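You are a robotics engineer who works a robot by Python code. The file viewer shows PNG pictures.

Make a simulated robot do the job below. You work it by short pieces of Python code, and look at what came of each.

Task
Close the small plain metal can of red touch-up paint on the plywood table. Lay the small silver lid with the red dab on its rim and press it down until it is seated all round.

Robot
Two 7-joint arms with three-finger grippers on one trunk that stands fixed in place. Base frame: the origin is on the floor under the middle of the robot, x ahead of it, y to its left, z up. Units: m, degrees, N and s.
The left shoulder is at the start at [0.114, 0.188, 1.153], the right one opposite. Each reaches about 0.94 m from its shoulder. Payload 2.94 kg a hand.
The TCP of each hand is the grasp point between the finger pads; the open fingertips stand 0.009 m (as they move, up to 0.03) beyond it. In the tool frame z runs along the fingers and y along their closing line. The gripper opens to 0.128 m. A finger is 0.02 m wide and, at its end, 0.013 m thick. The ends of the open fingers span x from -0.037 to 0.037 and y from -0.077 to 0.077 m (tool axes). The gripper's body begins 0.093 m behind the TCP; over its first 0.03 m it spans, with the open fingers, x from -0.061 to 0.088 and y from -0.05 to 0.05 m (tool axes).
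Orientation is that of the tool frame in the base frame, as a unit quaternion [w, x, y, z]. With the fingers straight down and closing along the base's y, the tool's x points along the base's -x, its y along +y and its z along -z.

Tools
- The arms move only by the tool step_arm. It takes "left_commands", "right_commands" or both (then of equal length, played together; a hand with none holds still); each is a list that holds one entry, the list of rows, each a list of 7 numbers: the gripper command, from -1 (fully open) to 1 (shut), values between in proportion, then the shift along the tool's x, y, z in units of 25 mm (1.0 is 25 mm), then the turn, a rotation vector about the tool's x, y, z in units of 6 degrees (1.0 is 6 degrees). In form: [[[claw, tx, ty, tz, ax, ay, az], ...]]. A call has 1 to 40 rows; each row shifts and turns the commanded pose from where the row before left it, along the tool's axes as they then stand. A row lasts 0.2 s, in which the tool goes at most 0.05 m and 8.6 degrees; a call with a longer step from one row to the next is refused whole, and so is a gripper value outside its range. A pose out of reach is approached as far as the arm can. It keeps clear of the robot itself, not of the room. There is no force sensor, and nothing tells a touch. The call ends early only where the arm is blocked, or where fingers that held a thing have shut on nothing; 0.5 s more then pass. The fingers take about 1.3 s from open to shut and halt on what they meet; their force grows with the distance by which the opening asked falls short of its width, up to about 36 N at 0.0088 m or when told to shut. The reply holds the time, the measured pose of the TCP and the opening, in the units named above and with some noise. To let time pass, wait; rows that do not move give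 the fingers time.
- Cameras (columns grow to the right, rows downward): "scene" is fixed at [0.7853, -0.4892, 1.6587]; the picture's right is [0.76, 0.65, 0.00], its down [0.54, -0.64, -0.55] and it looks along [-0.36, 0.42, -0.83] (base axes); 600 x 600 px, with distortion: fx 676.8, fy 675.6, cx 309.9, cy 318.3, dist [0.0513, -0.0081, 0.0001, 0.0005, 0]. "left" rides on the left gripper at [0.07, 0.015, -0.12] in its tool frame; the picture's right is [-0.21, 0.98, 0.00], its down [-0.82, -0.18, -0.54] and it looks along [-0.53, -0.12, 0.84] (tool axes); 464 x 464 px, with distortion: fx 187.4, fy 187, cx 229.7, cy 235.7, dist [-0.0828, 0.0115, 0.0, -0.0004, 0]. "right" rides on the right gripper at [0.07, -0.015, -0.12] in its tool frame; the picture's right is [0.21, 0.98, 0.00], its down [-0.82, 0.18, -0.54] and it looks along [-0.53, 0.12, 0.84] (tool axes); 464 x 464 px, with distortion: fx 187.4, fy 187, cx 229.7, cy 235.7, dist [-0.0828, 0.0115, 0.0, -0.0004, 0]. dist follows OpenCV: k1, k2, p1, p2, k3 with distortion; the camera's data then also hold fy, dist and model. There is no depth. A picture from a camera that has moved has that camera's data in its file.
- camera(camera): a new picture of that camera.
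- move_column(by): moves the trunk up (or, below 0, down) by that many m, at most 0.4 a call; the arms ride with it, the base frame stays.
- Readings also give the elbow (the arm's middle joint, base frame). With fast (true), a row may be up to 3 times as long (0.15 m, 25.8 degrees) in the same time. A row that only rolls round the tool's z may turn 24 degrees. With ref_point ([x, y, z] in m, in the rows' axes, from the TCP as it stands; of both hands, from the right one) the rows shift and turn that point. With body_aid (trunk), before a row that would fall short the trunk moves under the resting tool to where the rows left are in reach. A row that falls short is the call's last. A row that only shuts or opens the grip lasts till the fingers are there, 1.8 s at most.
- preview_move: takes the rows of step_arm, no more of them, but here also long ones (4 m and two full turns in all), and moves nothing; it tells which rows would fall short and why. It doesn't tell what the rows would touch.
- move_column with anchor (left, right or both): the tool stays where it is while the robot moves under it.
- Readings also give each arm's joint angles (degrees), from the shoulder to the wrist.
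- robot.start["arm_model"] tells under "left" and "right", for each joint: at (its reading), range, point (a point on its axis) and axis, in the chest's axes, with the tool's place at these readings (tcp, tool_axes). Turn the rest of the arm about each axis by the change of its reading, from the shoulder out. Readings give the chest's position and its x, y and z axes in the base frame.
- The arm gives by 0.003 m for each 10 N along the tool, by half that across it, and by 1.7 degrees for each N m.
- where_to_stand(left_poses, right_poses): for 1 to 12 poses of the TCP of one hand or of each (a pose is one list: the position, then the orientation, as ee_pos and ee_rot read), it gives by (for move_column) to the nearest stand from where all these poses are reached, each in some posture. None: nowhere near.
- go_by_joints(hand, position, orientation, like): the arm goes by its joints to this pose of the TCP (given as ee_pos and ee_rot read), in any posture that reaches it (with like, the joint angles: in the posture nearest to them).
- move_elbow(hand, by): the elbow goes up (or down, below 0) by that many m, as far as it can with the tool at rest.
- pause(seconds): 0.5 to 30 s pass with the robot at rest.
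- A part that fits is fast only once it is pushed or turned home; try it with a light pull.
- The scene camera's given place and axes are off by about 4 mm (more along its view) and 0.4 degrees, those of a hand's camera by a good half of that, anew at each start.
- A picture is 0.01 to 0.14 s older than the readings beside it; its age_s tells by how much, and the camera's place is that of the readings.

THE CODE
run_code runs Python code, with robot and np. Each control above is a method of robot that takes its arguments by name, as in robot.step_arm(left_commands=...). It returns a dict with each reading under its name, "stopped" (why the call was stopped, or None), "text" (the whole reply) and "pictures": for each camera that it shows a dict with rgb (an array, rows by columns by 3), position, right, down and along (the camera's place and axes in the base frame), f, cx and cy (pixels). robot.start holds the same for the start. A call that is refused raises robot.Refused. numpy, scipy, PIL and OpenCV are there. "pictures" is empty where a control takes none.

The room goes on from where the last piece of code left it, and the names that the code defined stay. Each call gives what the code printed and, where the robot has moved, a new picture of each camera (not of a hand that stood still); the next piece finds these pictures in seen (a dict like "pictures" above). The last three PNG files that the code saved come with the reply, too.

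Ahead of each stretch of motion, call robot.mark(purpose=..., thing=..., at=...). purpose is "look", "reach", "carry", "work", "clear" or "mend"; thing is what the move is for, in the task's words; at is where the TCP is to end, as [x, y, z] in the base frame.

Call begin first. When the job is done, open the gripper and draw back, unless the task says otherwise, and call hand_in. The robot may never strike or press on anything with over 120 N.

Request:
begin()

```text
The code runs in /workdir/runs/start0.
t: 0.0
left_ee_pos: [0.4872, 0.0375, 1.2116]
left_ee_rot: [0.001, -0.001, 1.0, -0.001]
left_opening: 0.1279
left_joint angles: [137.7, 58.3, -56.5, 99.7, -62.2, 115.2, -97.7]
left_elbow: [0.4163, 0.3303, 1.2939]
right_ee_pos: [0.3796, -0.3077, 1.1503]
right_ee_rot: [0.001, 0.001, 1.0, 0.001]
right_opening: 0.1278
right_joint angles: [42.2, 107.8, 30.4, 120.9, 125.7, -112.9, 53.2]
right_elbow: [0.175, -0.5333, 1.241]
trunk travel left (down, up): [-0.347, 0.2]
chest position: [0.0646, -0.0004, 1.1402]
chest axes: [[0.8463, 0.0, -0.5328], [0.0, 1.0, 0.0], [0.5328, 0.0, 0.8463]]
at 0 s; pictures: scene, right, left
```

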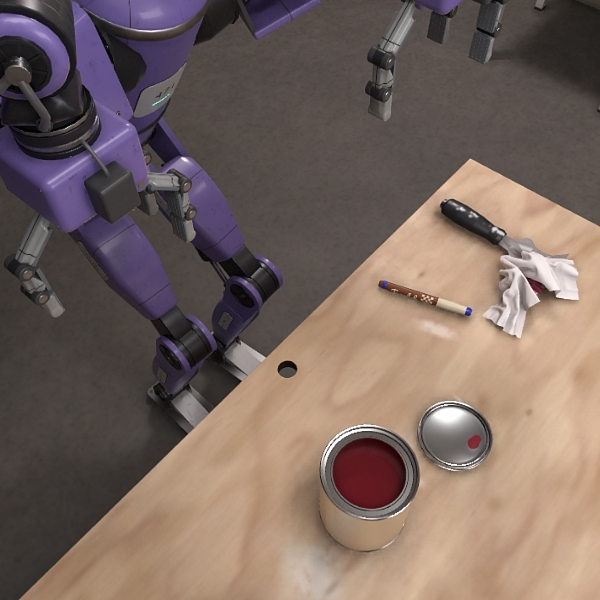

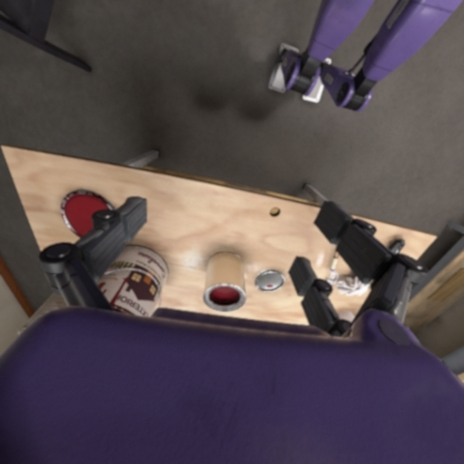

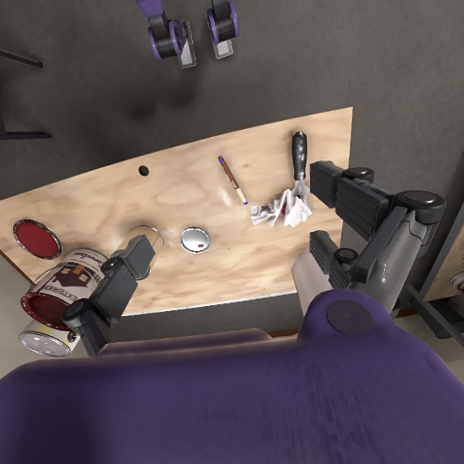

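```python
import cv2, json
from PIL import Image
S=robot.start
print(S.keys())
for k,p in S['pictures'].items():
    print(k,{a:(b if a!='rgb' else b.shape) for a,b in p.items()})
print(S['arm_model'])
def crop(p,x0,y0,x1,y1,s,name):
    im=p['rgb'] if isinstance(p,dict) else p
    c=cv2.resize(np.ascontiguousarray(im[y0:y1,x0:x1]),None,fx=s,fy=s,interpolation=cv2.INTER_CUBIC)
    Image.fromarray(c).save(name)
P0=S['pictures']
crop(P0['scene'],300,380,520,570,5,'a.png')
crop(P0['left'],100,200,240,300,7,'b.png')
crop(P0['right'],180,230,310,330,7,'c.png')
```

```text
dict_keys(['stopped', 'text', 't', 'left_ee_pos', 'left_ee_rot', 'left_opening', 'left_joint angles', 'left_elbow', 'right_ee_pos', 'right_ee_rot', 'right_opening', 'right_joint angles', 'right_elbow', 'trunk travel left (down, up)', 'chest position', 'chest axes', 'pictures', 'arm_model'])
scene {'position': array([ 0.7853, -0.4892,  1.6587]), 'right': array([0.7621, 0.6475, 0.    ]), 'down': array([ 0.5403, -0.636 , -0.551 ]), 'along': array([-0.3567,  0.4199, -0.8345]), 'f': 676.8, 'cx': 309.9, 'cy': 318.3, 'fy': 675.6, 'dist': array([ 0.0513, -0.0081,  0.0001,  0.0005,  0.    ]), 'model': 'radial', 'age_s': 0.029, 'rgb': (600, 600, 3)}
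right {'position': array([ 0.3099, -0.3229,  1.2701]), 'right': array([-2.127e-01,  9.771e-01,  3.000e-04]), 'down': array([0.8213, 0.1785, 0.5417]), 'along': array([ 0.5292,  0.1154, -0.8406]), 'f': 187.4, 'cx': 229.7, 'cy': 235.7, 'fy': 187.0, 'dist': array([-0.0828,  0.0115,  0.    , -0.0004,  0.    ]), 'model': 'radial', 'age_s': 0.039, 'rgb': (464, 464, 3)}
left {'position': array([0.4176, 0.0531, 1.3311]), 'right': array([ 0.2125,  0.9771, -0.0012]), 'down': array([ 0.8221, -0.1781,  0.5408]), 'along': array([ 0.5283, -0.1159, -0.8411]), 'f': 187.4, 'cx': 229.7, 'cy': 235.7, 'fy': 187.0, 'dist': array([-0.0828,  0.0115,  0.    , -0.0004,  0.    ]), 'model': 'radial', 'age_s': 0.034, 'rgb': (464, 464, 3)}
{'left': {'at': [137.65, 58.27, -56.53, 99.71, -62.17, 115.16, -97.68], 'range': [[-66.0, 170.0], [-23.0, 147.0], [-147.0, 147.0], [2.0, 144.0], [-164.0, 164.0], [-115.0, 115.0], [-172.0, 172.0]], 'point': [[0.02, 0.1256, 0.0], [0.0345, 0.1875, 0.0358], [0.09, 0.2381, 0.1151], [0.2182, 0.3301, 0.3176], [0.2203, 0.2436, 0.3887], [0.1921, 0.0388, 0.486], [0.2214, 0.0388, 0.4394]], 'axis': [[0.0, -0.9553, -0.2955], [-0.7391, -0.1991, 0.6435], [-0.5078, -0.4632, -0.7264], [0.8606, -0.3103, -0.4037], [0.1235, 0.8964, -0.4257], [0.8386, 0.1351, 0.5277], [-0.5327, 0.001, 0.8463]], 'slides': [False, False, False, False, False, False, False], 'tcp': [0.3189, 0.0386, 0.2846], 'tool_axes': [[-0.8463, -0.0015, -0.5327], [-0.0007, 1.0, -0.0016], [0.5327, -0.001, -0.8463]]}, 'right': {'at': [42.22, 107.84, 30.41, 120.94, 125.71, -112.91, 53.2], 'range': [[-66.0, 170.0], [-23.0, 147.0], [-147.0, 147.0], [2.0, 144.0], [-164.0, 164.0], [-115.0, 115.0], [-172.0, 172.0]], 'point': [[0.02, -0.1256, 0.0], [0.0345, -0.1969, 0.0053], [0.0337, -0.301, 0.0385], [0.0411, -0.5348, 0.1443], [0.0736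, -0.4765, 0.2342], [0.133, -0.3082, 0.3769], [0.1624, -0.3082, 0.3304]], 'axis': [[0.0, -0.9553, 0.2955], [-0.7406, -0.1986, -0.6419], [-0.0076, -0.9528, 0.3035], [-0.9543, 0.0976, 0.2823], [0.2601, 0.7364, 0.6245], [0.6764, -0.6005, 0.4265], [0.5335, 0.0002, -0.8458]], 'slides': [False, False, False, False, False, False, False], 'tcp': [0.26, -0.3082, 0.1756], 'tool_axes': [[-0.8458, 0.0019, -0.5335], [0.0015, 1.0, 0.0012], [0.5335, 0.0002, -0.8458]]}}
at 0 s; pictures: a.png, b.png, c.png
```

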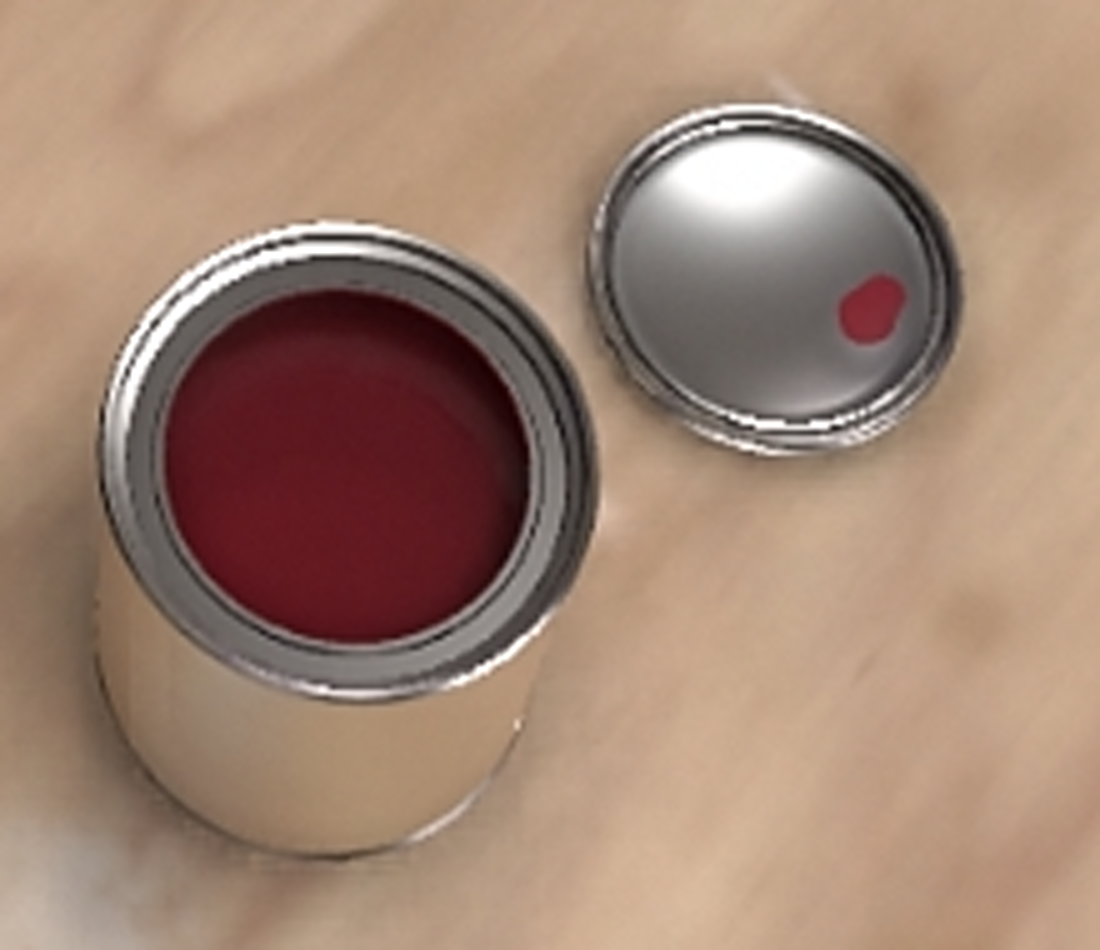

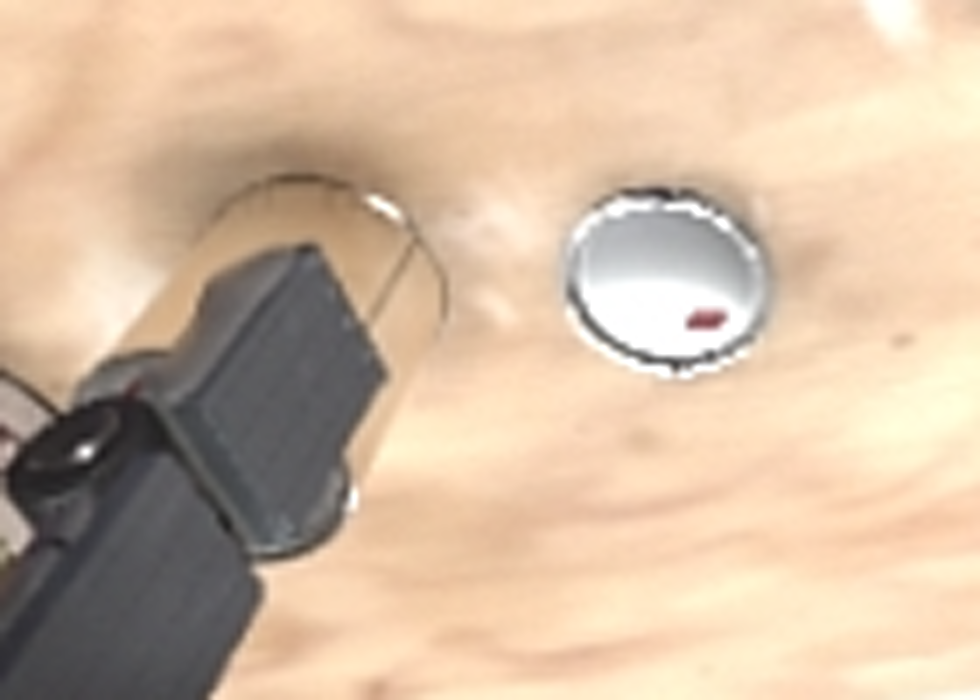

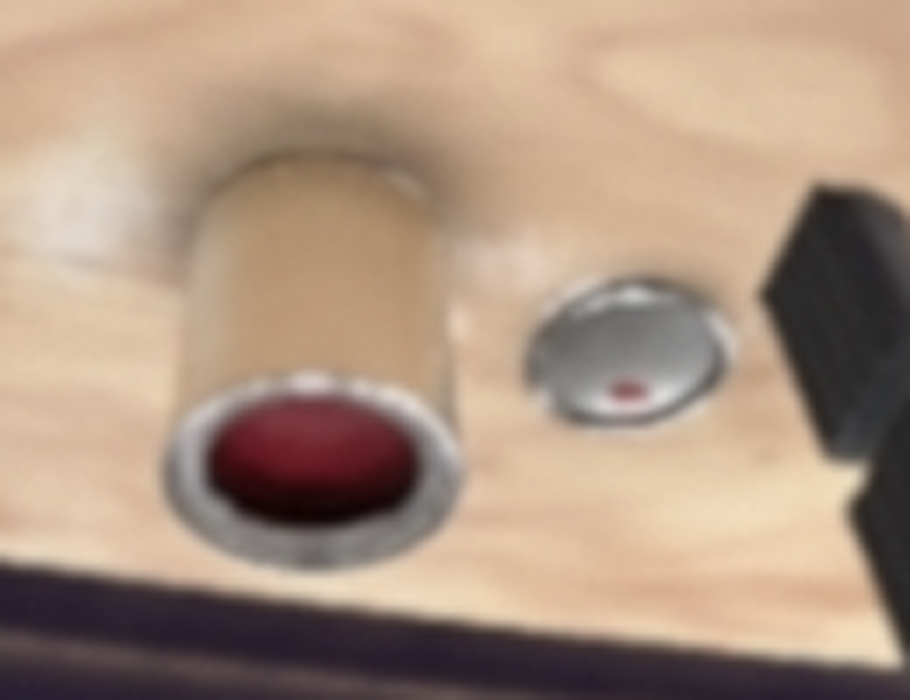

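```python
from scipy.spatial.transform import Rotation as Rot
from scipy.optimize import least_squares
np.set_printoptions(precision=4,suppress=True)
def KD(p):
    return np.array([[p['f'],0,p['cx']],[0,p['fy'],p['cy']],[0,0,1]]),np.array(p['dist'],float)
def RC(p):
    M=np.array([p['right'],p['down'],p['along']],float)
    u,s,v=np.linalg.svd(M); return u@v
def ray(p,uv):
    K,D=KD(p)
    uv=np.array(uv,float).reshape(-1,1,2)
    n=cv2.undistortPointsIter(uv,K,D,None,None,(cv2.TERM_CRITERIA_COUNT|cv2.TERM_CRITERIA_EPS,100,1e-10)).reshape(-1,2)
    d=np.c_[n,np.ones(len(n))]@RC(p)
    return d/np.linalg.norm(d,axis=1)[:,None]
def proj(p,X):
    K,D=KD(p)
    Xc=(np.array(X,float).reshape(-1,3)-p['position'])@RC(p).T
    return cv2.projectPoints(Xc,np.zeros(3),np.zeros(3),K,D)[0].reshape(-1,2)
def onz(p,uv,z):
    d=ray(p,uv); t=(z-p['position'][2])/d[:,2]
    return p['position']+d*t[:,None]
def tri(obs):
    A=np.zeros((3,3));b=np.zeros(3)
    for p,uv in obs:
        d=ray(p,uv)[0];M=np.eye(3)-np.outer(d,d);A+=M;b+=M@p['position']
    X=np.linalg.solve(A,b)
    return X,[np.round(proj(p,X)[0]-uv,1) for p,uv in obs]
def cc(x0,y0,s,u,v): return np.array([x0+(u+.5)/s-.5,y0+(v+.5)/s-.5])
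sc,l0,r0=P0['scene'],P0['left'],P0['right']
print('dab',tri([(sc,cc(300,380,5,872,310)),(l0,cc(100,200,7,706,320)),(r0,cc(180,230,7,627,391))]))
print('hole',tri([(sc,(287.3,369)),(l0,(143.5,170.5)),(r0,(274.7,211.5))]))
print('lid',tri([(sc,cc(300,380,5,775,277)),(l0,cc(100,200,7,667,283)),(r0,cc(180,230,7,630,352))]))
print('can',tri([(sc,cc(300,380,5,348,462)),(r0,cc(180,230,7,314,470))]))
print('corner',tri([(sc,(470.5,158.5)),(l0,(352,107))]))
print('pen1',tri([(sc,(468,312)),(l0,(245.5,203.5))]))
# average many frames
def avg(cam,n=8):
    ps=[robot.camera(camera=cam)['pictures'][cam] for i in range(n)]
    q=dict(ps[-1]); q['rgbf']=np.mean([p['rgb'].astype(float) for p in ps],0); q['rgb']=np.clip(q['rgbf']+.5,0,255).astype(np.uint8)
    for k in ['position','right','down','along']: q[k]=np.mean([p[k] for p in ps],0)
    return q
sc=avg('scene');l0=avg('left');r0=avg('right')
crop(sc,405,390,505,480,11,'a.png')
crop(sc,310,415,430,560,8,'b.png')
crop(l0,0,80,380,380,3,'c.png')
```

```text
dab (array([ 0.7219, -0.1039,  0.8679]), [array([-2.1,  2.5]), array([ 0.2, -0.5]), array([0.8, 1.1])])
hole (array([ 0.4762, -0.1757,  0.8678]), [array([-1.9,  1.3]), array([ 0.3, -0.6]), array([0.5, 1.1])])
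lid (array([ 0.6981, -0.1127,  0.8694]), [array([-2.6,  2. ]), array([ 0.6, -0.8]), array([0.4, 1.4])])
can (array([ 0.6663, -0.2559,  0.978 ]), [array([-1.5,  1.7]), array([0.9, 0.4])])
corner (array([0.4438, 0.3173, 0.8691]), [array([-1.3,  0.5]), array([0.8, 0.6])])
pen1 (array([0.6124, 0.0519, 0.8805]), [array([ 0., -0.]), array([-0., -0.])])
at 0 s; pictures: a.png, b.png, c.png
```

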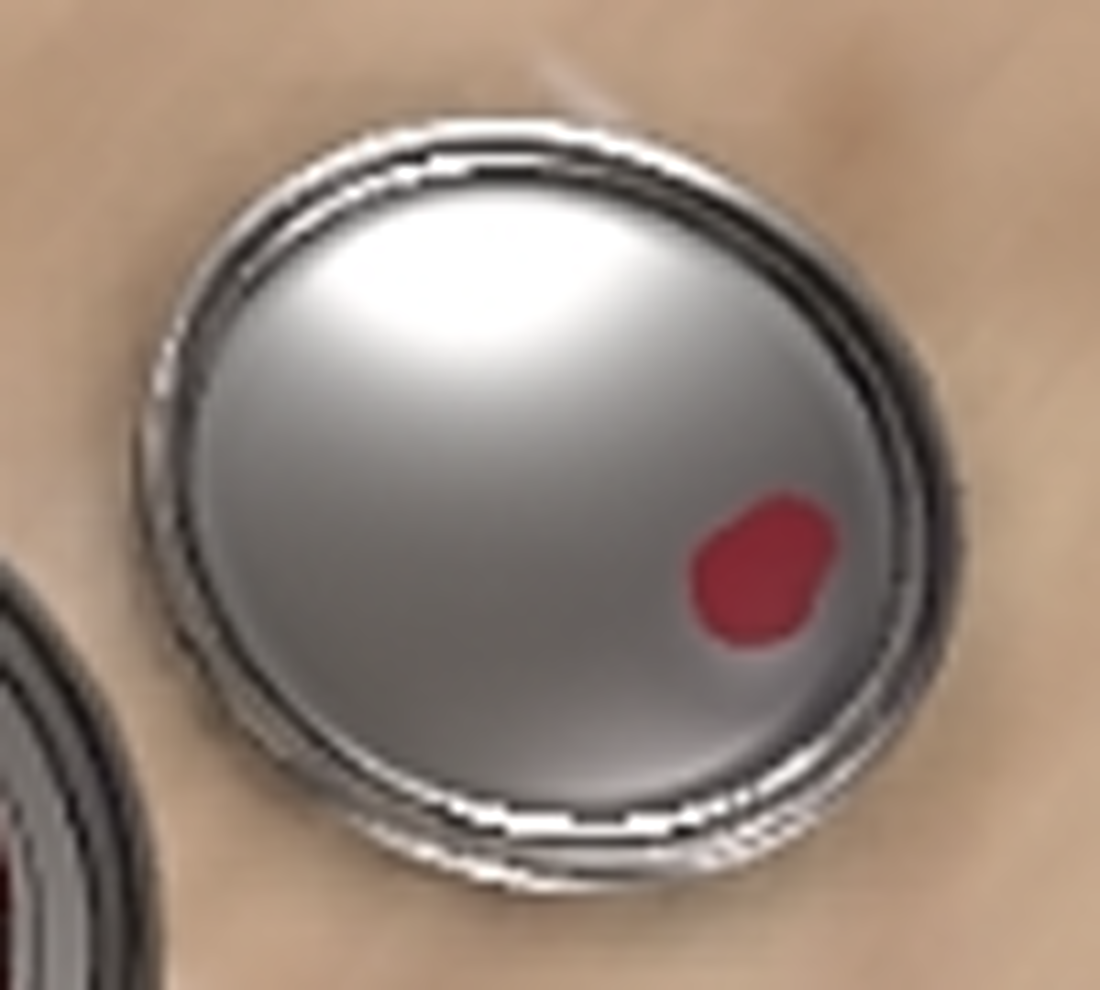

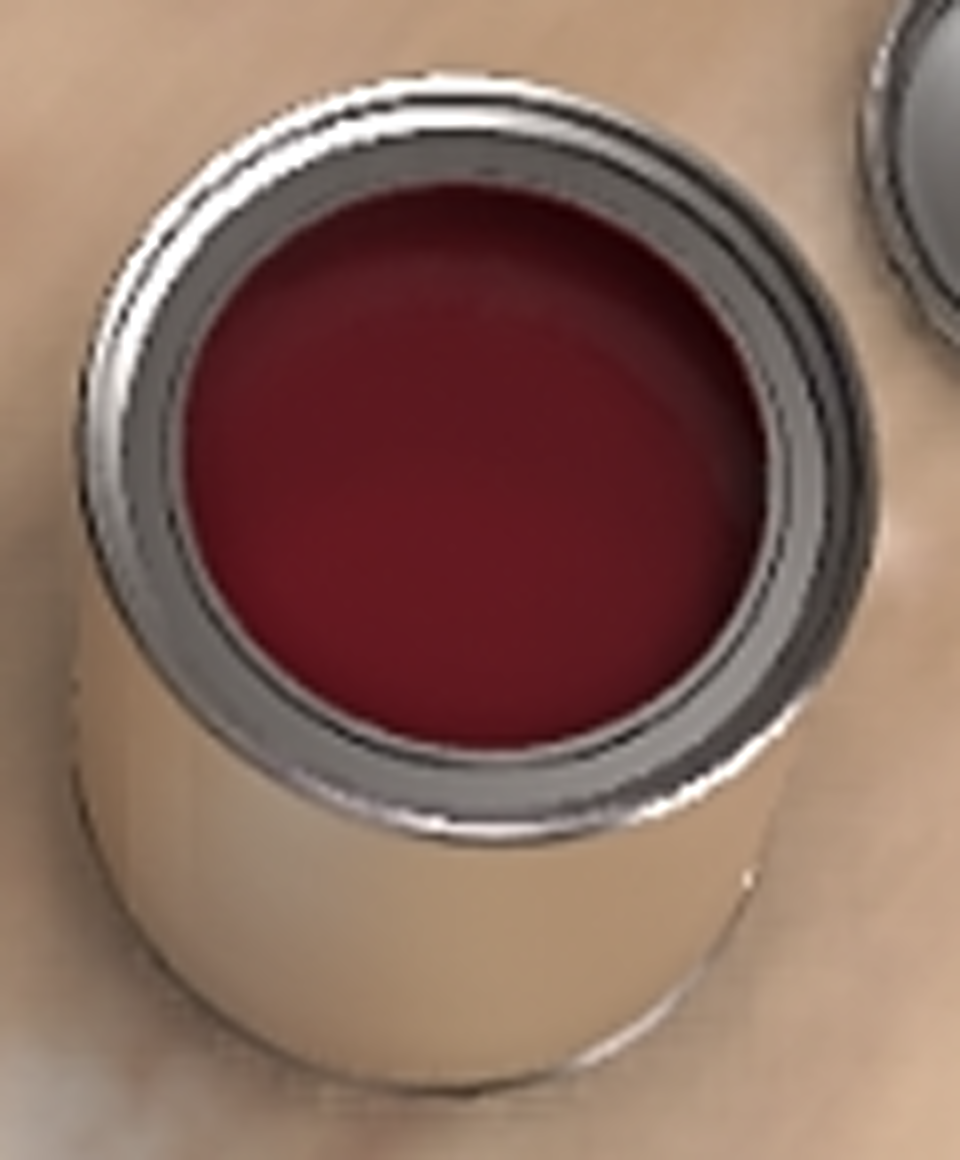

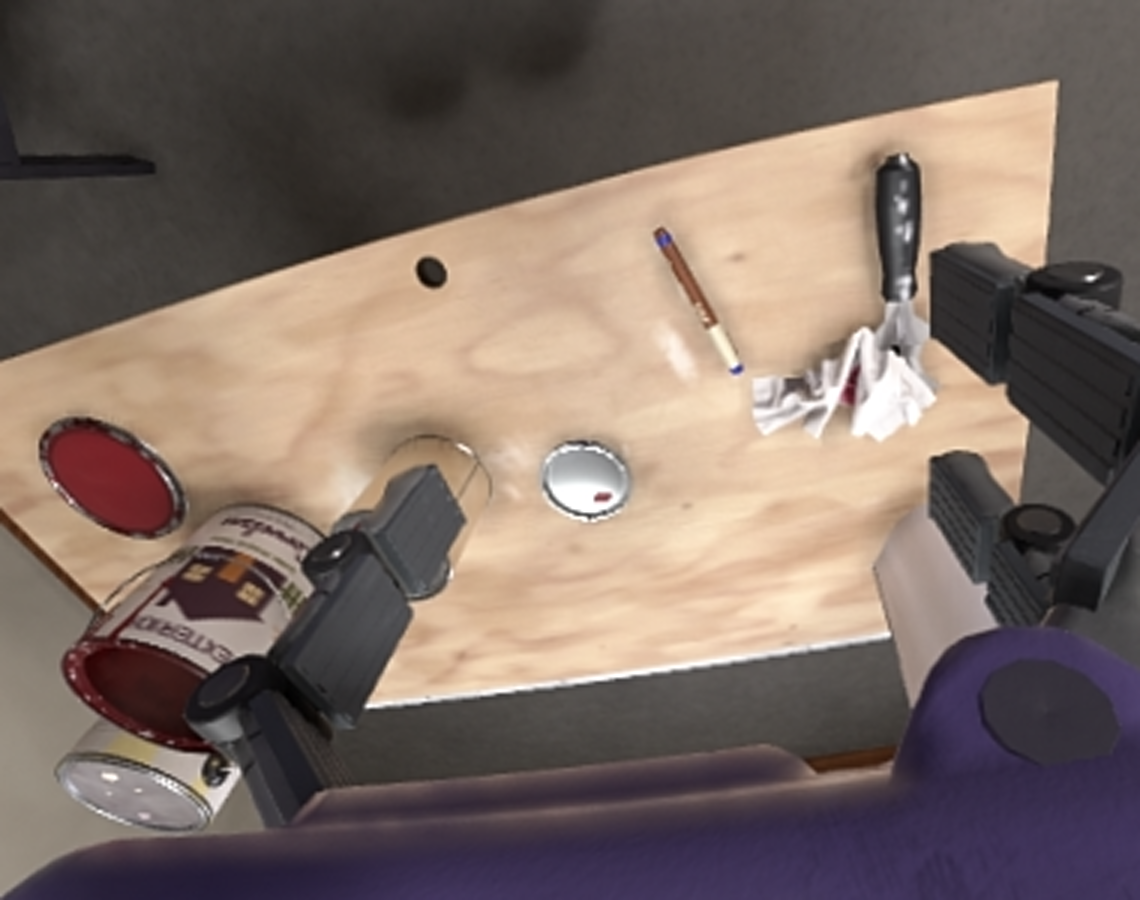

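```python
def circ(c,r,n=120):
    a=np.linspace(0,2*np.pi,n,endpoint=False)
    return np.c_[c[0]+r*np.cos(a),c[1]+r*np.sin(a),np.full(n,c[2])]
def fitc(P):
    P=np.array(P)[:,:2]
    f=least_squares(lambda x:np.linalg.norm(P-x[:2],axis=1)-x[2],[*P.mean(0),.05],loss='soft_l1',f_scale=.0005)
    return f.x,np.std(f.fun)
def ortho(p,c,z,half,res):
    n=int(2*half/res); g=(np.arange(n)-(n-1)/2)*res
    # rows: -x (top = far), cols: -y
    X=np.stack([c[0]-g[:,None]+0*g[None,:],c[1]-g[None,:]+0*g[:,None],np.full((n,n),z)],-1)
    uv=proj(p,X.reshape(-1,3)).reshape(n,n,2).astype(np.float32)
    im=p.get('rgbf',p['rgb']).astype(np.float32)
    return np.clip(cv2.remap(im,uv[...,0],uv[...,1],cv2.INTER_CUBIC),0,255).astype(np.uint8)
lidpts=[cc(405,390,11,*q) for q in [(500,115),(700,160),(860,290),(965,540),(905,740),(790,850),(600,897),(400,850),(240,730),(135,470),(185,290),(320,160)]]
canpts=[cc(310,415,8,*q) for q in [(450,72),(650,120),(800,255),(880,490),(810,705),(670,812),(500,845),(300,795),(150,660),(78,440),(135,235),(280,108)]]
inpts=[cc(310,415,8,*q) for q in [(460,183),(620,228),(735,345),(770,480),(715,650),(610,728),(490,750),(340,710),(225,600),(184,450),(225,305),(330,212)]]
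botpts=[cc(310,415,8,*q) for q in [(74,780),(110,880),(200,992),(320,1065),(450,1092),(580,1072),(680,1005),(752,882)]]
for z in [.865,.87,.875]: print('lid',z,fitc(onz(sc,lidpts,z)))
for z in [.975,.98,.985,.99]: print('can',z,fitc(onz(sc,canpts,z)),fitc(onz(sc,inpts,z)))
for z in [.86,.865,.87]: print('bot',z,fitc(onz(sc,botpts,z)))
Image.fromarray(np.hstack([ortho(sc,(.70,-.11),.872,.07,.0002),ortho(sc,(.667,-.255),.985,.07,.0002)])).save('a.png')

def q2R(q): return Rot.from_quat([q[1],q[2],q[3],q[0]])
def R2q(R): q=R.as_quat(); return [q[3],q[0],q[1],q[2]]
def Rdown(az): # tool x at azimuth az, fingers down
    a=np.radians(az); x=np.array([np.cos(a),np.sin(a),0]); z=np.array([0,0,-1.]); return Rot.from_matrix(np.c_[x,np.cross(z,x),z])
def g_of(o): return float(np.clip(1-2*o/0.128,-1,1))
def rows_from(p,R,poses):
    rows=[]
    for (p1,R1,g) in poses:
        t=R.inv().apply(np.array(p1)-p)/.025; a=np.degrees((R.inv()*R1).as_rotvec())/6
        rows.append([float(g),*map(float,t),*map(float,a)]); p=np.array(p1);R=R1
    return rows
cp=np.array(S['right_ee_pos']);cR=q2R(S['right_ee_rot'])
for az in [105,120]:
    r=robot.preview_move(right_commands=[rows_from(cp,cR,[((.62,-.14,1.08),Rdown(az+10),-1),((.698,-.113,.98),Rdown(az),-1),((.698,-.113,.885),Rdown(az),-1),((.698,-.113,1.04),Rdown(az),-1),((.666,-.256,1.04),Rdown(az),-1),((.666,-.256,.99),Rdown(az),-1)])])
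    print(az,r['text'])
```

```text
lid 0.865 (array([ 0.6979, -0.106 ,  0.0473]), np.float64(0.0005430889422748805))
lid 0.87 (array([ 0.6985, -0.1084,  0.047 ]), np.float64(0.0005395905602720694))
lid 0.875 (array([ 0.699 , -0.1108,  0.0467]), np.float64(0.0005360936335505368))
can 0.975 (array([ 0.6644, -0.2506,  0.0528]), np.float64(0.0004783049821396955)) (array([ 0.6656, -0.2524,  0.0386]), np.float64(0.00018849299719314494))
can 0.98 (array([ 0.6653, -0.2524,  0.0524]), np.float64(0.0004747896979783027)) (array([ 0.6665, -0.2541,  0.0383]), np.float64(0.00018711328305941936))
can 0.985 (array([ 0.6662, -0.2541,  0.052 ]), np.float64(0.00047127438766498365)) (array([ 0.6674, -0.2559,  0.038 ]), np.float64(0.0001857336049478322))
can 0.99 (array([ 0.6671, -0.2558,  0.0516]), np.float64(0.0004677593854552089)) (array([ 0.6682, -0.2576,  0.0377]), np.float64(0.00018435396979220656))
bot 0.86 (array([ 0.6651, -0.2498,  0.0531]), np.float64(0.0006552005008385427))
bot 0.865 (array([ 0.6658, -0.2513,  0.0527]), np.float64(0.000650684807901097))
bot 0.87 (array([ 0.6666, -0.2528,  0.0524]), np.float64(0.000646171606942743))
105 right hand would fall short: row 1, 2, 3, 4, 5 (row 1: joint 2 at its end (1 is at the shoulder); short by 0.031 m and 7.0 degrees; another posture of the arm reaches the last pose; with body_aid the robot looks for a place from which the rows are in reach)
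120 right hand would fall short: row 1, 2, 3, 4, 5 (row 1: joint 2 at its end (1 is at the shoulder); short by 0.03 m and 5.0 degrees; another posture of the arm reaches the last pose; with body_aid the robot looks for a place from which the rows are in reach)
at 0 s; pictures: scene, a.png
```

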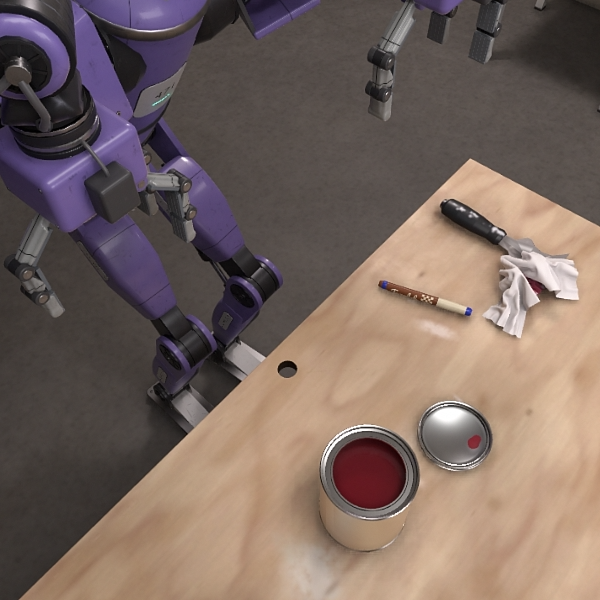

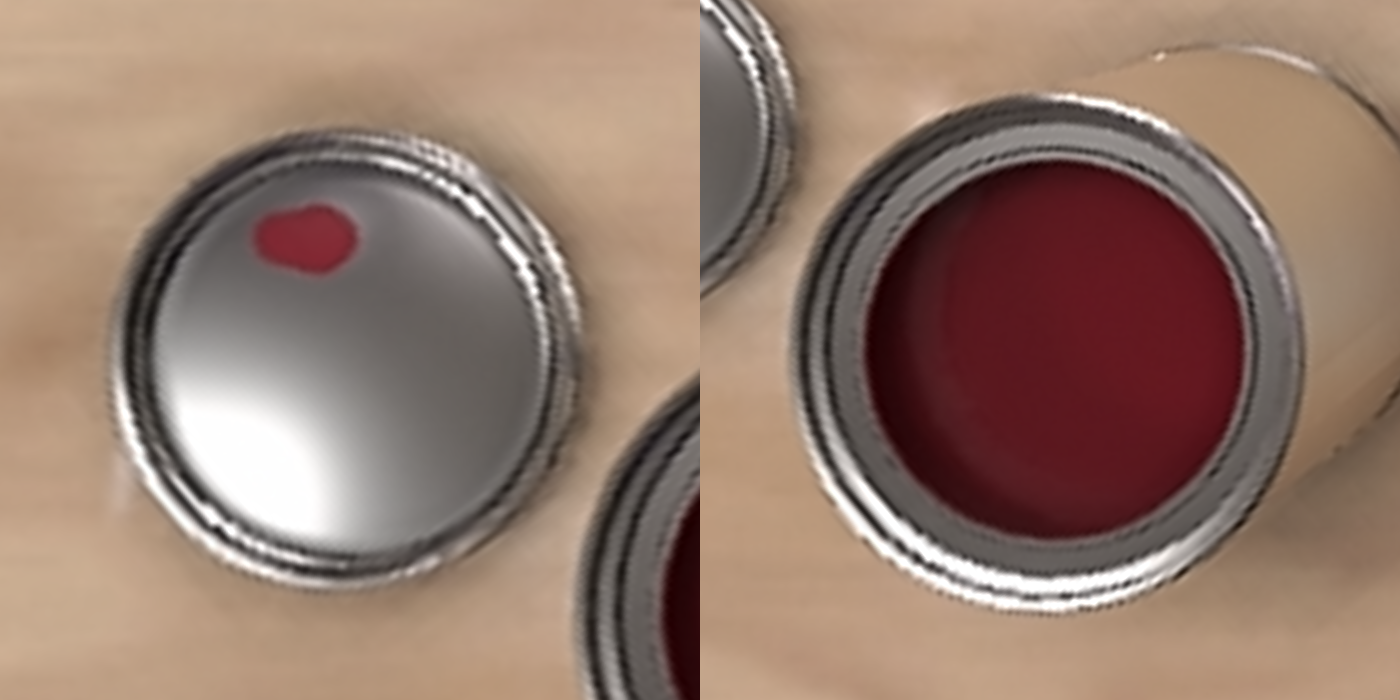

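```python
AM=S['arm_model']
def fk(hand,q,rd=S,full=False):
    m=AM[hand];R=np.eye(3);t=np.zeros(3);pts=[]
    for i in range(7):
        a=np.array(m['axis'][i]);a/=np.linalg.norm(a);p=np.array(m['point'][i])
        pts.append(R@p+t)
        Ri=Rot.from_rotvec(a*np.radians(q[i]-m['at'][i])).as_matrix()
        t=t+R@(p-Ri@p);R=R@Ri
    C=np.array(rd['chest axes']).T;c=np.array(rd['chest position'])
    P=C@(R@np.array(m['tcp'])+t)+c; Rt=C@R@np.array(m['tool_axes']).T
    if full: return P,Rt,np.array(pts)@C.T+c
    return P,Rt
print(fk('right',S['right_joint angles'],full=True))
def iks(hand,p,R,n=40,rd=S):
    rg=np.array(AM[hand]['range']);out=[];rs=np.random.RandomState(0)
    for k in range(n):
        q0=rs.uniform(rg[:,0],rg[:,1])
        def f(q):
            P,Rt=fk(hand,q,rd); return np.r_[(P-p)*10,(Rot.from_matrix(Rt)*R.inv()).as_rotvec()]
        s=least_squares(f,q0,bounds=(rg[:,0],rg[:,1]),max_nfev=60)
        if s.cost<1e-6: out.append(s.x)
    return out
for p in [(.698,-.113,.885),(.666,-.256,1.03)]:
    print(p)
    for q in sorted(iks('right',np.array(p),Rdown(105),20),key=lambda q:q[0]): print(np.round(q),fk('right',q,full=True)[2][3])
```

```text
(array([ 0.3784, -0.3087,  1.1502]), array([[-1.    ,  0.0025,  0.0005],
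       [ 0.0025,  1.    ,  0.0013],
       [-0.0005,  0.0013, -1.    ]]), array([[ 0.0815, -0.126 ,  1.1295],
       [ 0.0966, -0.1973,  1.1263],
       [ 0.1136, -0.3014,  1.1548],
       [ 0.1763, -0.5353,  1.2402],
       [ 0.2518, -0.4771,  1.299 ],
       [ 0.3782, -0.3089,  1.3882],
       [ 0.3783, -0.3089,  1.3332]]))
(0.698, -0.113, 0.885)
[  90.   37.  -26.   75. -127.  115.  -67.] [ 0.4366 -0.287   0.9995]
[  90.   37.  -27.   75.   54. -114.  113.] [ 0.4368 -0.2882  1.0008]
[  90.   37.  -27.   75.   54. -114.  113.] [ 0.4368 -0.2882  1.0008]
[  91.   38.  -29.   75. -124.  113.  -66.] [ 0.4375 -0.2926  1.0058]
[ 102.  -13.   56.   76.  -53. -115.   52.] [ 0.3999 -0.013   1.0005]
[ 102.  -13.   57.   76.  127.  114. -128.] [ 0.3998 -0.0124  1.0012]
[ 103.   50.  -58.   76. -100.   96.  -58.] [ 0.4455 -0.3346  1.0919]
[110.  53. -70.  76.  88. -89. 122.] [ 0.4471 -0.3387  1.1277]
[110.  53. -71.  76.  89. -89. 122.] [ 0.4472 -0.3387  1.131 ]
[111.  54. -72.  76.  89. -88. 122.] [ 0.4473 -0.3387  1.1327]
[ 113.  -17.   77.   76.  111.  104. -134.] [0.397  0.0215 1.0511]
[116.  55. -81.  76. -85.  84. -58.] [ 0.448  -0.3368  1.1585]
[117.  55. -83.  76. -84.  82. -58.] [ 0.4481 -0.336   1.164 ]
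[ 143.  -10.  131.   76. -104.  -75.   44.] [0.4027 0.0285 1.2045]
(0.666, -0.256, 1.03)
[-47. 147.  87.  70. -72.  91. -75.] [ 0.3594 -0.3956  1.2497]
[-42. 147.  78.  70. -67.  88. -77.] [ 0.3566 -0.3907  1.2651]
[101.  65. -38.  81. -98. 115. -68.] [ 0.4017 -0.4147  1.1307]
[101.  65. -38.  81. -98. 115. -68.] [ 0.4016 -0.4148  1.1312]
[102.  66. -40.  81. -97. 114. -68.] [ 0.4006 -0.4162  1.1348]
[ 102.   66.  -40.   81.   84. -114.  112.] [ 0.4    -0.417   1.1367]
[ 102.   66.  -41.   81.   84. -113.  112.] [ 0.3998 -0.4174  1.1377]
[ 104.   67.  -44.   82.   86. -112.  112.] [ 0.3976 -0.42    1.1457]
[ 124.   -3.   78.   82.   99.  115. -155.] [ 0.4467 -0.0392  1.1309]
[ 124.   -3.   78.   82.  -81. -115.   25.] [ 0.4466 -0.0388  1.1318]
[ 125.   -3.   81.   82.  -83. -113.   24.] [ 0.4452 -0.0351  1.1401]
[126.  75. -81.  82. 103. -95. 111.] [ 0.3771 -0.4271  1.2338]
[ 145.   -1.  112.   82. -105.  -91.   26.] [ 0.4232 -0.0222  1.2516]
[ 152.    3.  123.   82. -114.  -84.   29.] [ 0.4138 -0.033   1.2913]
at 0 s; pictures: none, as the robot has not moved
```

```python
def ik_near(hand,p,R,like,rd=S,w=2e-4):
    rg=np.array(AM[hand]['range'])
    def f(q):
        P,Rt=fk(hand,q,rd); return np.r_[(P-p)*10,(Rot.from_matrix(Rt)*R.inv()).as_rotvec()*3,(q-like)*w]
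    return least_squares(f,np.clip(like,rg[:,0]+.1,rg[:,1]-.1),bounds=(rg[:,0],rg[:,1])).x
q0=np.array(S['right_joint angles'])
for p in [(.69,-.115,1.05),(.698,-.111,1.02)]:
  for like in [[115,58,-65,80,90,-98,118]]:
    q1=ik_near('right',np.array(p),Rdown(105),np.array(like,float));print(q1)
    for s in np.linspace(0,1,9):
        P,Rt,pts=fk('right',q0+(q1-q0)*s,full=True);print(P,Rt[:,2],pts[3])
# cartesian alternatives
for mid in [(.55,-.31,1.10),(.5,-.25,1.05),(.5,-.2,1.03),(.6,-.3,1.12)]:
    r=robot.preview_move(right_commands=[rows_from(cp,cR,[(mid,Rdown(150),-1),((.698,-.113,1.03),Rdown(105),-1),((.698,-.113,.885),Rdown(105),-1),((.698,-.113,1.04),Rdown(105),-1),((.666,-.256,1.04),Rdown(105),-1),((.666,-.256,.99),Rdown(105),-1)])])
    print(mid,r['text'])
crop(sc,0,140,230,330,5,'a.png')
crop(r0,20,170,440,350,3,'b.png')
crop(sc,350,0,520,130,6,'c.png')
```

```text
[ 121.4545   55.0762  -63.9434   73.7017   93.4519 -104.8498  122.0558]
[ 0.3784 -0.3087  1.1502] [ 0.0005  0.0013 -1.    ] [ 0.1763 -0.5353  1.2402]
[ 0.419  -0.3199  1.1371] [ 0.0128  0.139  -0.9903] [ 0.1946 -0.5416  1.2015]
[ 0.4628 -0.3198  1.1178] [ 0.0091  0.2472 -0.969 ] [ 0.2243 -0.5382  1.1678]
[ 0.5082 -0.3056  1.0955] [-0.0107  0.3183 -0.948 ] [ 0.2627 -0.5247  1.1428]
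[ 0.5527 -0.2773  1.0737] [-0.0408  0.3464 -0.9372] [ 0.306  -0.5012  1.129 ]
[ 0.5937 -0.2382  1.0557] [-0.0698  0.3279 -0.9422] [ 0.3502 -0.4686  1.1282]
[ 0.6297 -0.1939  1.0439] [-0.0825  0.2615 -0.9617] [ 0.3908 -0.4282  1.1406]
[ 0.6611 -0.151   1.0409] [-0.0632  0.1497 -0.9868] [ 0.424  -0.3817  1.1652]
[ 0.69  -0.115  1.05 ] [-0. -0. -1.] [ 0.4462 -0.3312  1.2   ]
[ 119.2767   53.9317  -64.7713   73.0485   91.9759 -102.2237  121.5459]
[ 0.3784 -0.3087  1.1502] [ 0.0005  0.0013 -1.    ] [ 0.1763 -0.5353  1.2402]
[ 0.4205 -0.3198  1.135 ] [ 0.0123  0.1433 -0.9897] [ 0.1948 -0.5418  1.2004]
[ 0.4658 -0.3196  1.1131] [ 0.0085  0.2541 -0.9672] [ 0.2246 -0.5384  1.1655]
[ 0.5125 -0.3049  1.0873] [-0.0116  0.3265 -0.9452] [ 0.263  -0.5246  1.1388]
[ 0.5579 -0.2758  1.0616] [-0.042   0.3548 -0.934 ] [ 0.3065 -0.5008  1.1233]
[ 0.5995 -0.2357  1.0392] [-0.0716  0.3355 -0.9393] [ 0.3509 -0.4676  1.1205]
[ 0.6359 -0.1905  1.0228] [-0.0848  0.2675 -0.9599] [ 0.3921 -0.4265  1.1308]
[ 0.6679 -0.147   1.0151] [-0.0652  0.1531 -0.9861] [ 0.4261 -0.3792  1.1532]
[ 0.698 -0.111  1.02 ] [-0. -0. -1.] [ 0.4496 -0.3278  1.1857]
(0.55, -0.31, 1.1) right hand would fall short: row 2, 3, 4, 5 (row 2: joint 2 at its end (1 is at the shoulder); short by 0.113 m and 20.0 degrees; another posture of the arm reaches the last pose; with body_aid the robot looks for a place from which the rows are in reach)
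(0.5, -0.25, 1.05) right hand would fall short: row 2, 3, 4, 5 (row 2: joint 2 at its end (1 is at the shoulder); short by 0.103 m and 19.0 degrees; another posture of the arm reaches the last pose; with body_aid the robot looks for a place from which the rows are in reach)
(0.5, -0.2, 1.03) right hand would fall short: row 2, 3, 4, 5 (row 2: joint 2 at its end (1 is at the shoulder); short by 0.107 m and 22.0 degrees; another posture of the arm reaches the last pose; with body_aid the robot looks for a place from which the rows are in reach)
(0.6, -0.3, 1.12) right hand would fall short: row 2, 3, 4, 5 (row 2: joint 2 at its end (1 is at the shoulder); short by 0.13 m and 25.0 degrees; another posture of the arm reaches the last pose; with body_aid the robot looks for a place from which the rows are in reach)
at 0 s; pictures: scene, a.png, b.png, c.png
```

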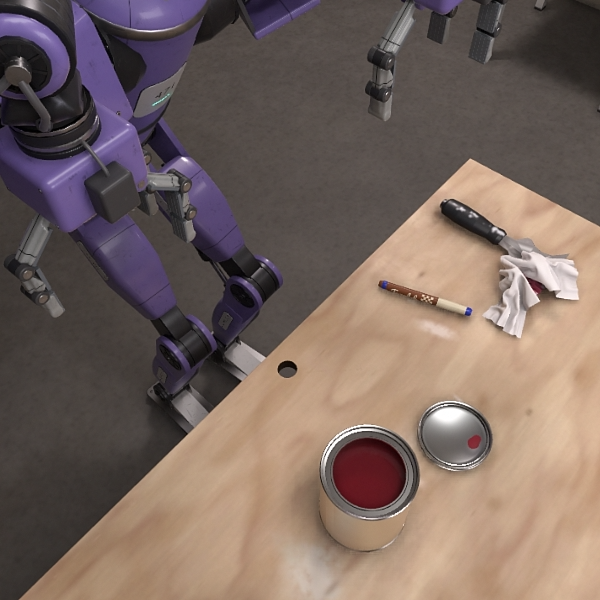

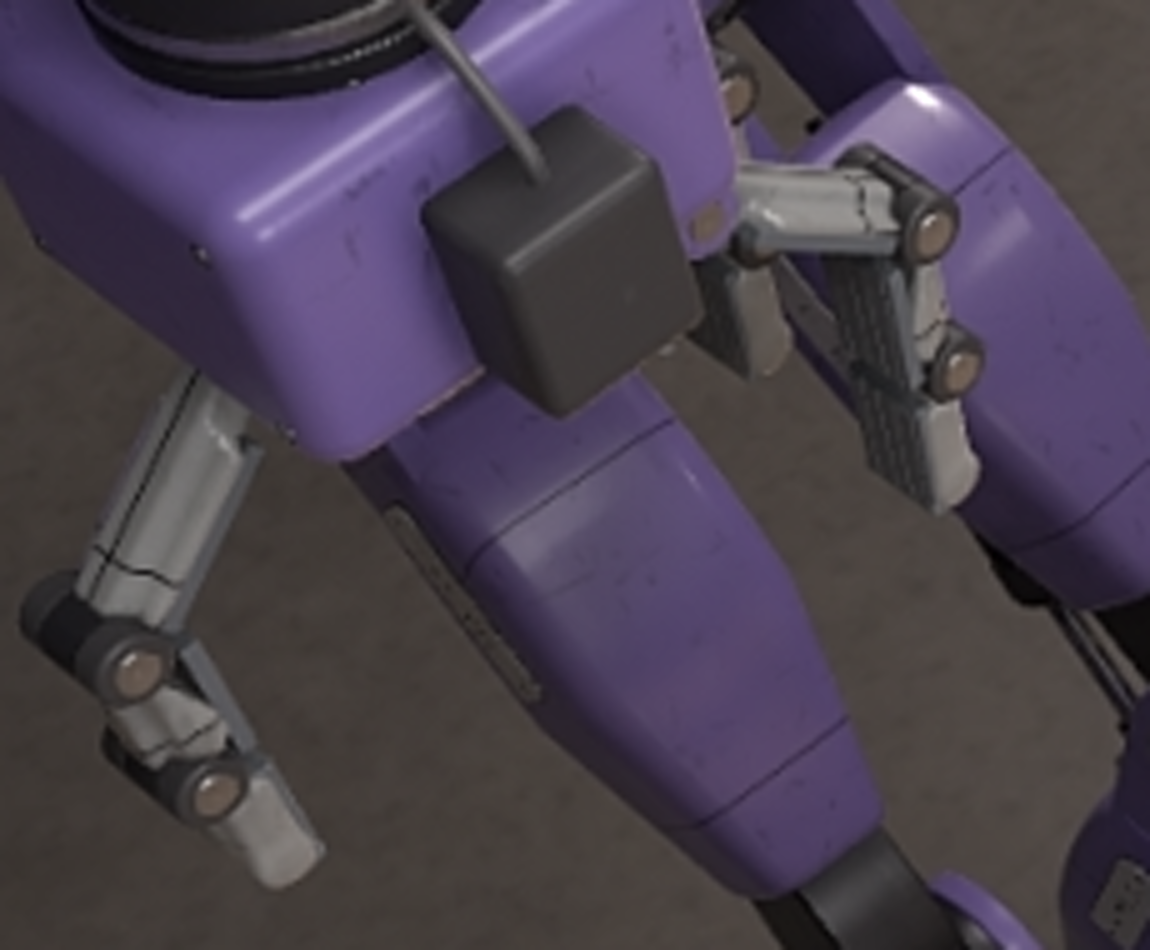

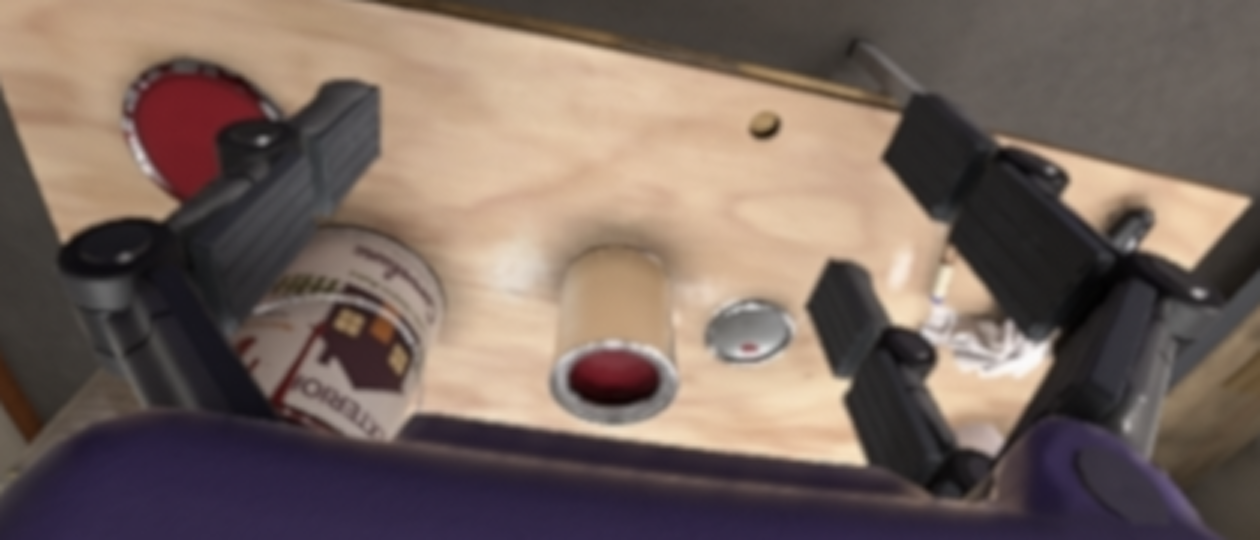

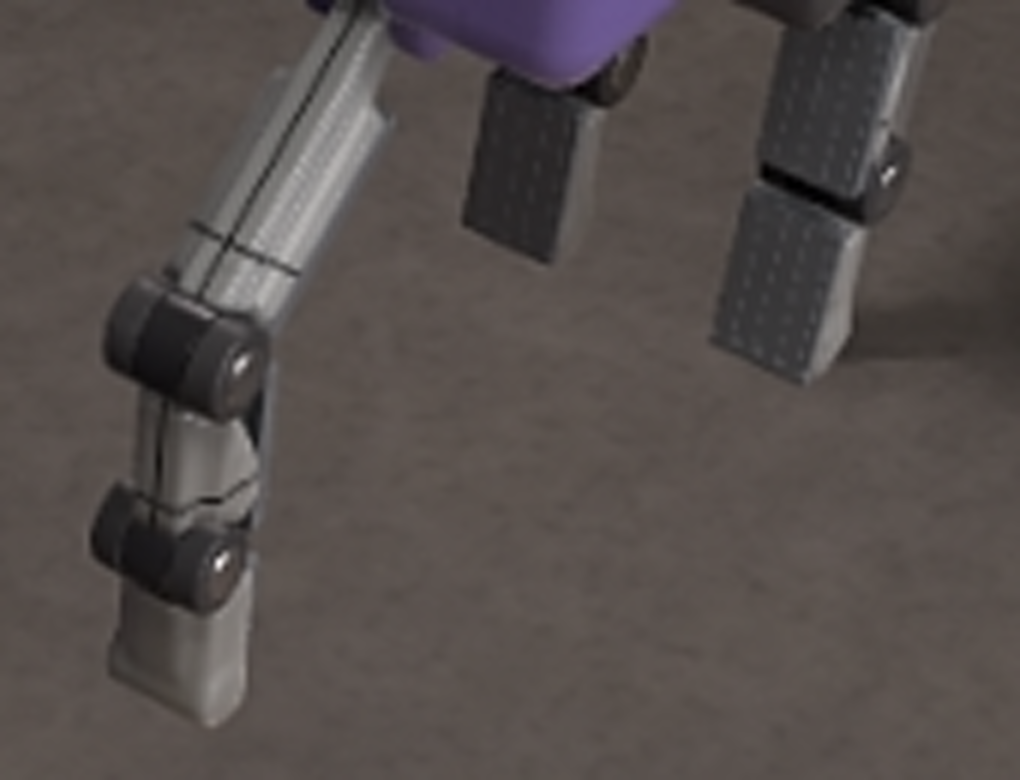

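```python
robot.mark(purpose="reach",thing="small silver lid with the red dab",at=[0.698,-0.111,0.886])
tp=np.array([.695,-.111,1.07])
like=ik_near('right',tp,Rdown(105),np.array([118,58,-70,80,92,-98,118.]))
print(like)
r=robot.go_by_joints(hand='right',position=list(tp),orientation=[float(x) for x in R2q(Rdown(105))],like=[float(x) for x in like])
print(r['text'])
rd1=r
sc1=avg('scene');r1=avg('right');l1=avg('left')
crop(r1,60,100,400,340,4,'a.png')
```

```text
[ 125.5984   54.4465  -67.7428   70.5423   96.1163 -104.5854  120.746 ]
Traceback (most recent call last):
  File "code6", line 6, in <module>
    r=robot.go_by_joints(hand='right',position=list(tp),orientation=[float(x) for x in R2q(Rdown(105))],like=[float(x) for x in like])
Refused: it found no way there; nothing moved
at 0 s; pictures: scene
```

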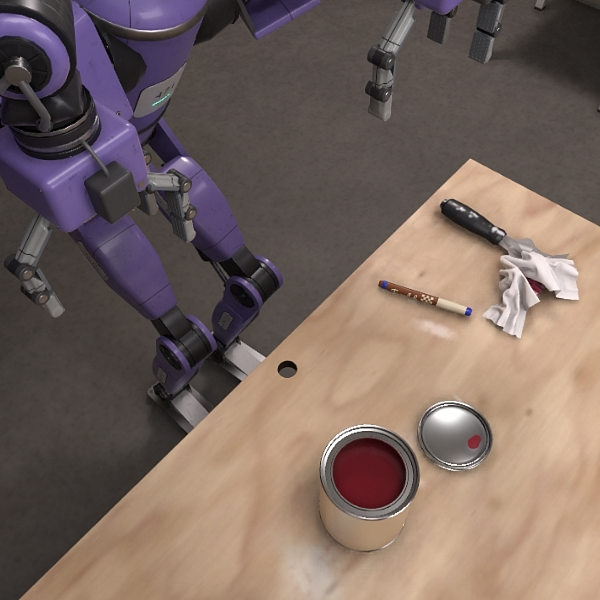

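```python
done=False
for tp,lk in [((.695,-.111,1.07),[110,55,-50,75,85,-108,120.]),((.69,-.115,1.10),[118,58,-70,80,92,-98,118.]),((.68,-.13,1.08),[118,58,-70,80,92,-98,118.]),((.66,-.15,1.10),[118,58,-70,80,92,-98,118.])]:
    like=ik_near('right',np.array(tp),Rdown(105),np.array(lk))
    try:
        r=robot.go_by_joints(hand='right',position=list(tp),orientation=[float(x) for x in R2q(Rdown(105))],like=[float(x) for x in like])
        print(tp,r['text']);done=True;break
    except robot.Refused as e: print(tp,like,e)
if done:
    rd1=r
    sc1=avg('scene');r1=avg('right');l1=avg('left')
    crop(r1,60,100,400,340,4,'a.png')
```

```text
(0.695, -0.111, 1.07) [ 117.6582   50.3198  -51.1561   70.2707   84.8439 -113.2807  120.8014] it found no way there; nothing moved
(0.69, -0.115, 1.1) [ 128.0553   54.8535  -67.1491   69.5065   97.1414 -107.2755  120.3766] it found no way there; nothing moved
(0.68, -0.13, 1.08) [ 125.4191   58.2519  -66.9479   74.8606   97.4251 -105.5375  121.648 ] it found no way there; nothing moved
(0.66, -0.15, 1.1) [ 126.0822   62.4027  -65.8419   79.1741   99.4187 -107.4051  122.6772] it found no way there; nothing moved
at 0 s; pictures: scene
```

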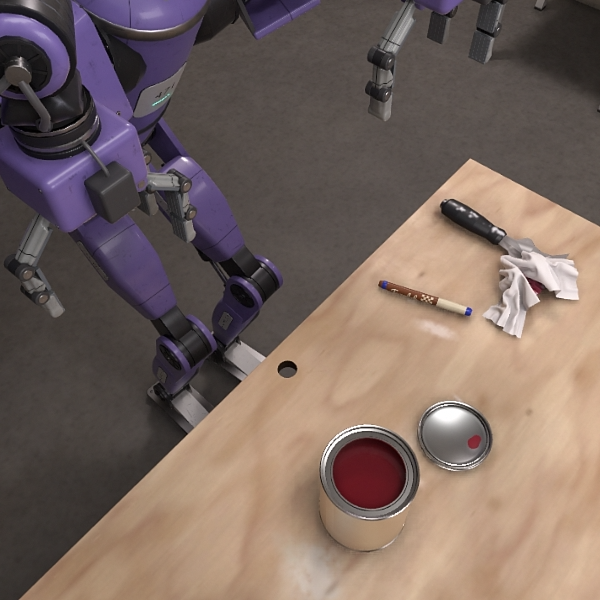

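```python
print('big base',fitc(onz(r0,[cc(20,170,3,*q) for q in [(320,228),(360,227),(400,240),(430,268),(443,305)]],.865)))
print('red lid',onz(r0,[cc(20,170,3,200,135)],.868))
tail=lambda az:[((.698,-.113,.885),Rdown(az),-1),((.698,-.113,1.03),Rdown(az),-1),((.666,-.256,1.03),Rdown(az),-1),((.666,-.256,.99),Rdown(az),-1)]
q1=ik_near('right',np.array([.695,-.111,1.05]),Rdown(105),np.array([118,58,-70,80,92,-98,118.]))
path=[]
for s in np.linspace(0,1,13)[1:]:
    P,Rt=fk('right',q0+(q1-q0)*s);path.append((P,Rot.from_matrix(Rt),-1))
print(robot.preview_move(right_commands=[rows_from(cp,cR,path+tail(105))])['text'])
for mids in [[((.48,-.15,.96),Rdown(140),-1),((.698,-.11,.95),Rdown(105),-1)],[((.698,-.11,.97),Rdown(105),-1)],[((.42,-.2,.98),Rdown(160),-1),((.52,-.11,.96),Rdown(130),-1),((.698,-.11,.95),Rdown(105),-1)],[((.50,-.13,1.03),Rdown(140),-1),((.698,-.11,.97),Rdown(105),-1)]]:
    print([m[0] for m in mids],robot.preview_move(right_commands=[rows_from(cp,cR,mids+tail(105))])['text'])
qq=[float(x) for x in R2q(Rdown(105))]
print(robot.where_to_stand(right_poses=[[.695,-.111,1.07]+qq,[.698,-.111,.885]+qq,[.666,-.256,1.03]+qq])['text'])
```

```text
big base (array([ 0.7244, -0.4989,  0.0774]), np.float64(0.0007134128276527886))
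red lid [[ 0.5779 -0.6302  0.868 ]]
right hand would fall short: row 10, 11, 12, 13, 14, 15 (row 10: joint 2 at its end (1 is at the shoulder); short by 0.029 m and 5.0 degrees; another posture of the arm reaches the last pose; with body_aid the robot looks for a place from which the rows are in reach)
[(0.48, -0.15, 0.96), (0.698, -0.11, 0.95)] right hand would fall short: row 2, 3, 4, 5 (row 2: joint 2 at its end (1 is at the shoulder); short by 0.13 m and 21.0 degrees; another posture of the arm reaches the last pose; with body_aid the robot looks for a place from which the rows are in reach)
[(0.698, -0.11, 0.97)] right hand would fall short: row 1, 2, 3, 4 (row 1: joint 2 at its end (1 is at the shoulder); short by 0.116 m and 21.0 degrees; another posture of the arm reaches the last pose; with body_aid the robot looks for a place from which the rows are in reach)
[(0.42, -0.2, 0.98), (0.52, -0.11, 0.96), (0.698, -0.11, 0.95)] right hand would fall short: row 3, 4, 5, 6 (row 3: joint 2 at its end (1 is at the shoulder); short by 0.162 m and 23.0 degrees; another posture of the arm reaches the last pose; with body_aid the robot looks for a place from which the rows are in reach)
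[(0.5, -0.13, 1.03), (0.698, -0.11, 0.97)] right hand would fall short: row 2, 3, 4, 5 (row 2: joint 2 at its end (1 is at the shoulder); short by 0.137 m and 23.0 degrees; another posture of the arm reaches the last pose; with body_aid the robot looks for a place from which the rows are in reach)
by: None
at 0 s; pictures: scene
```

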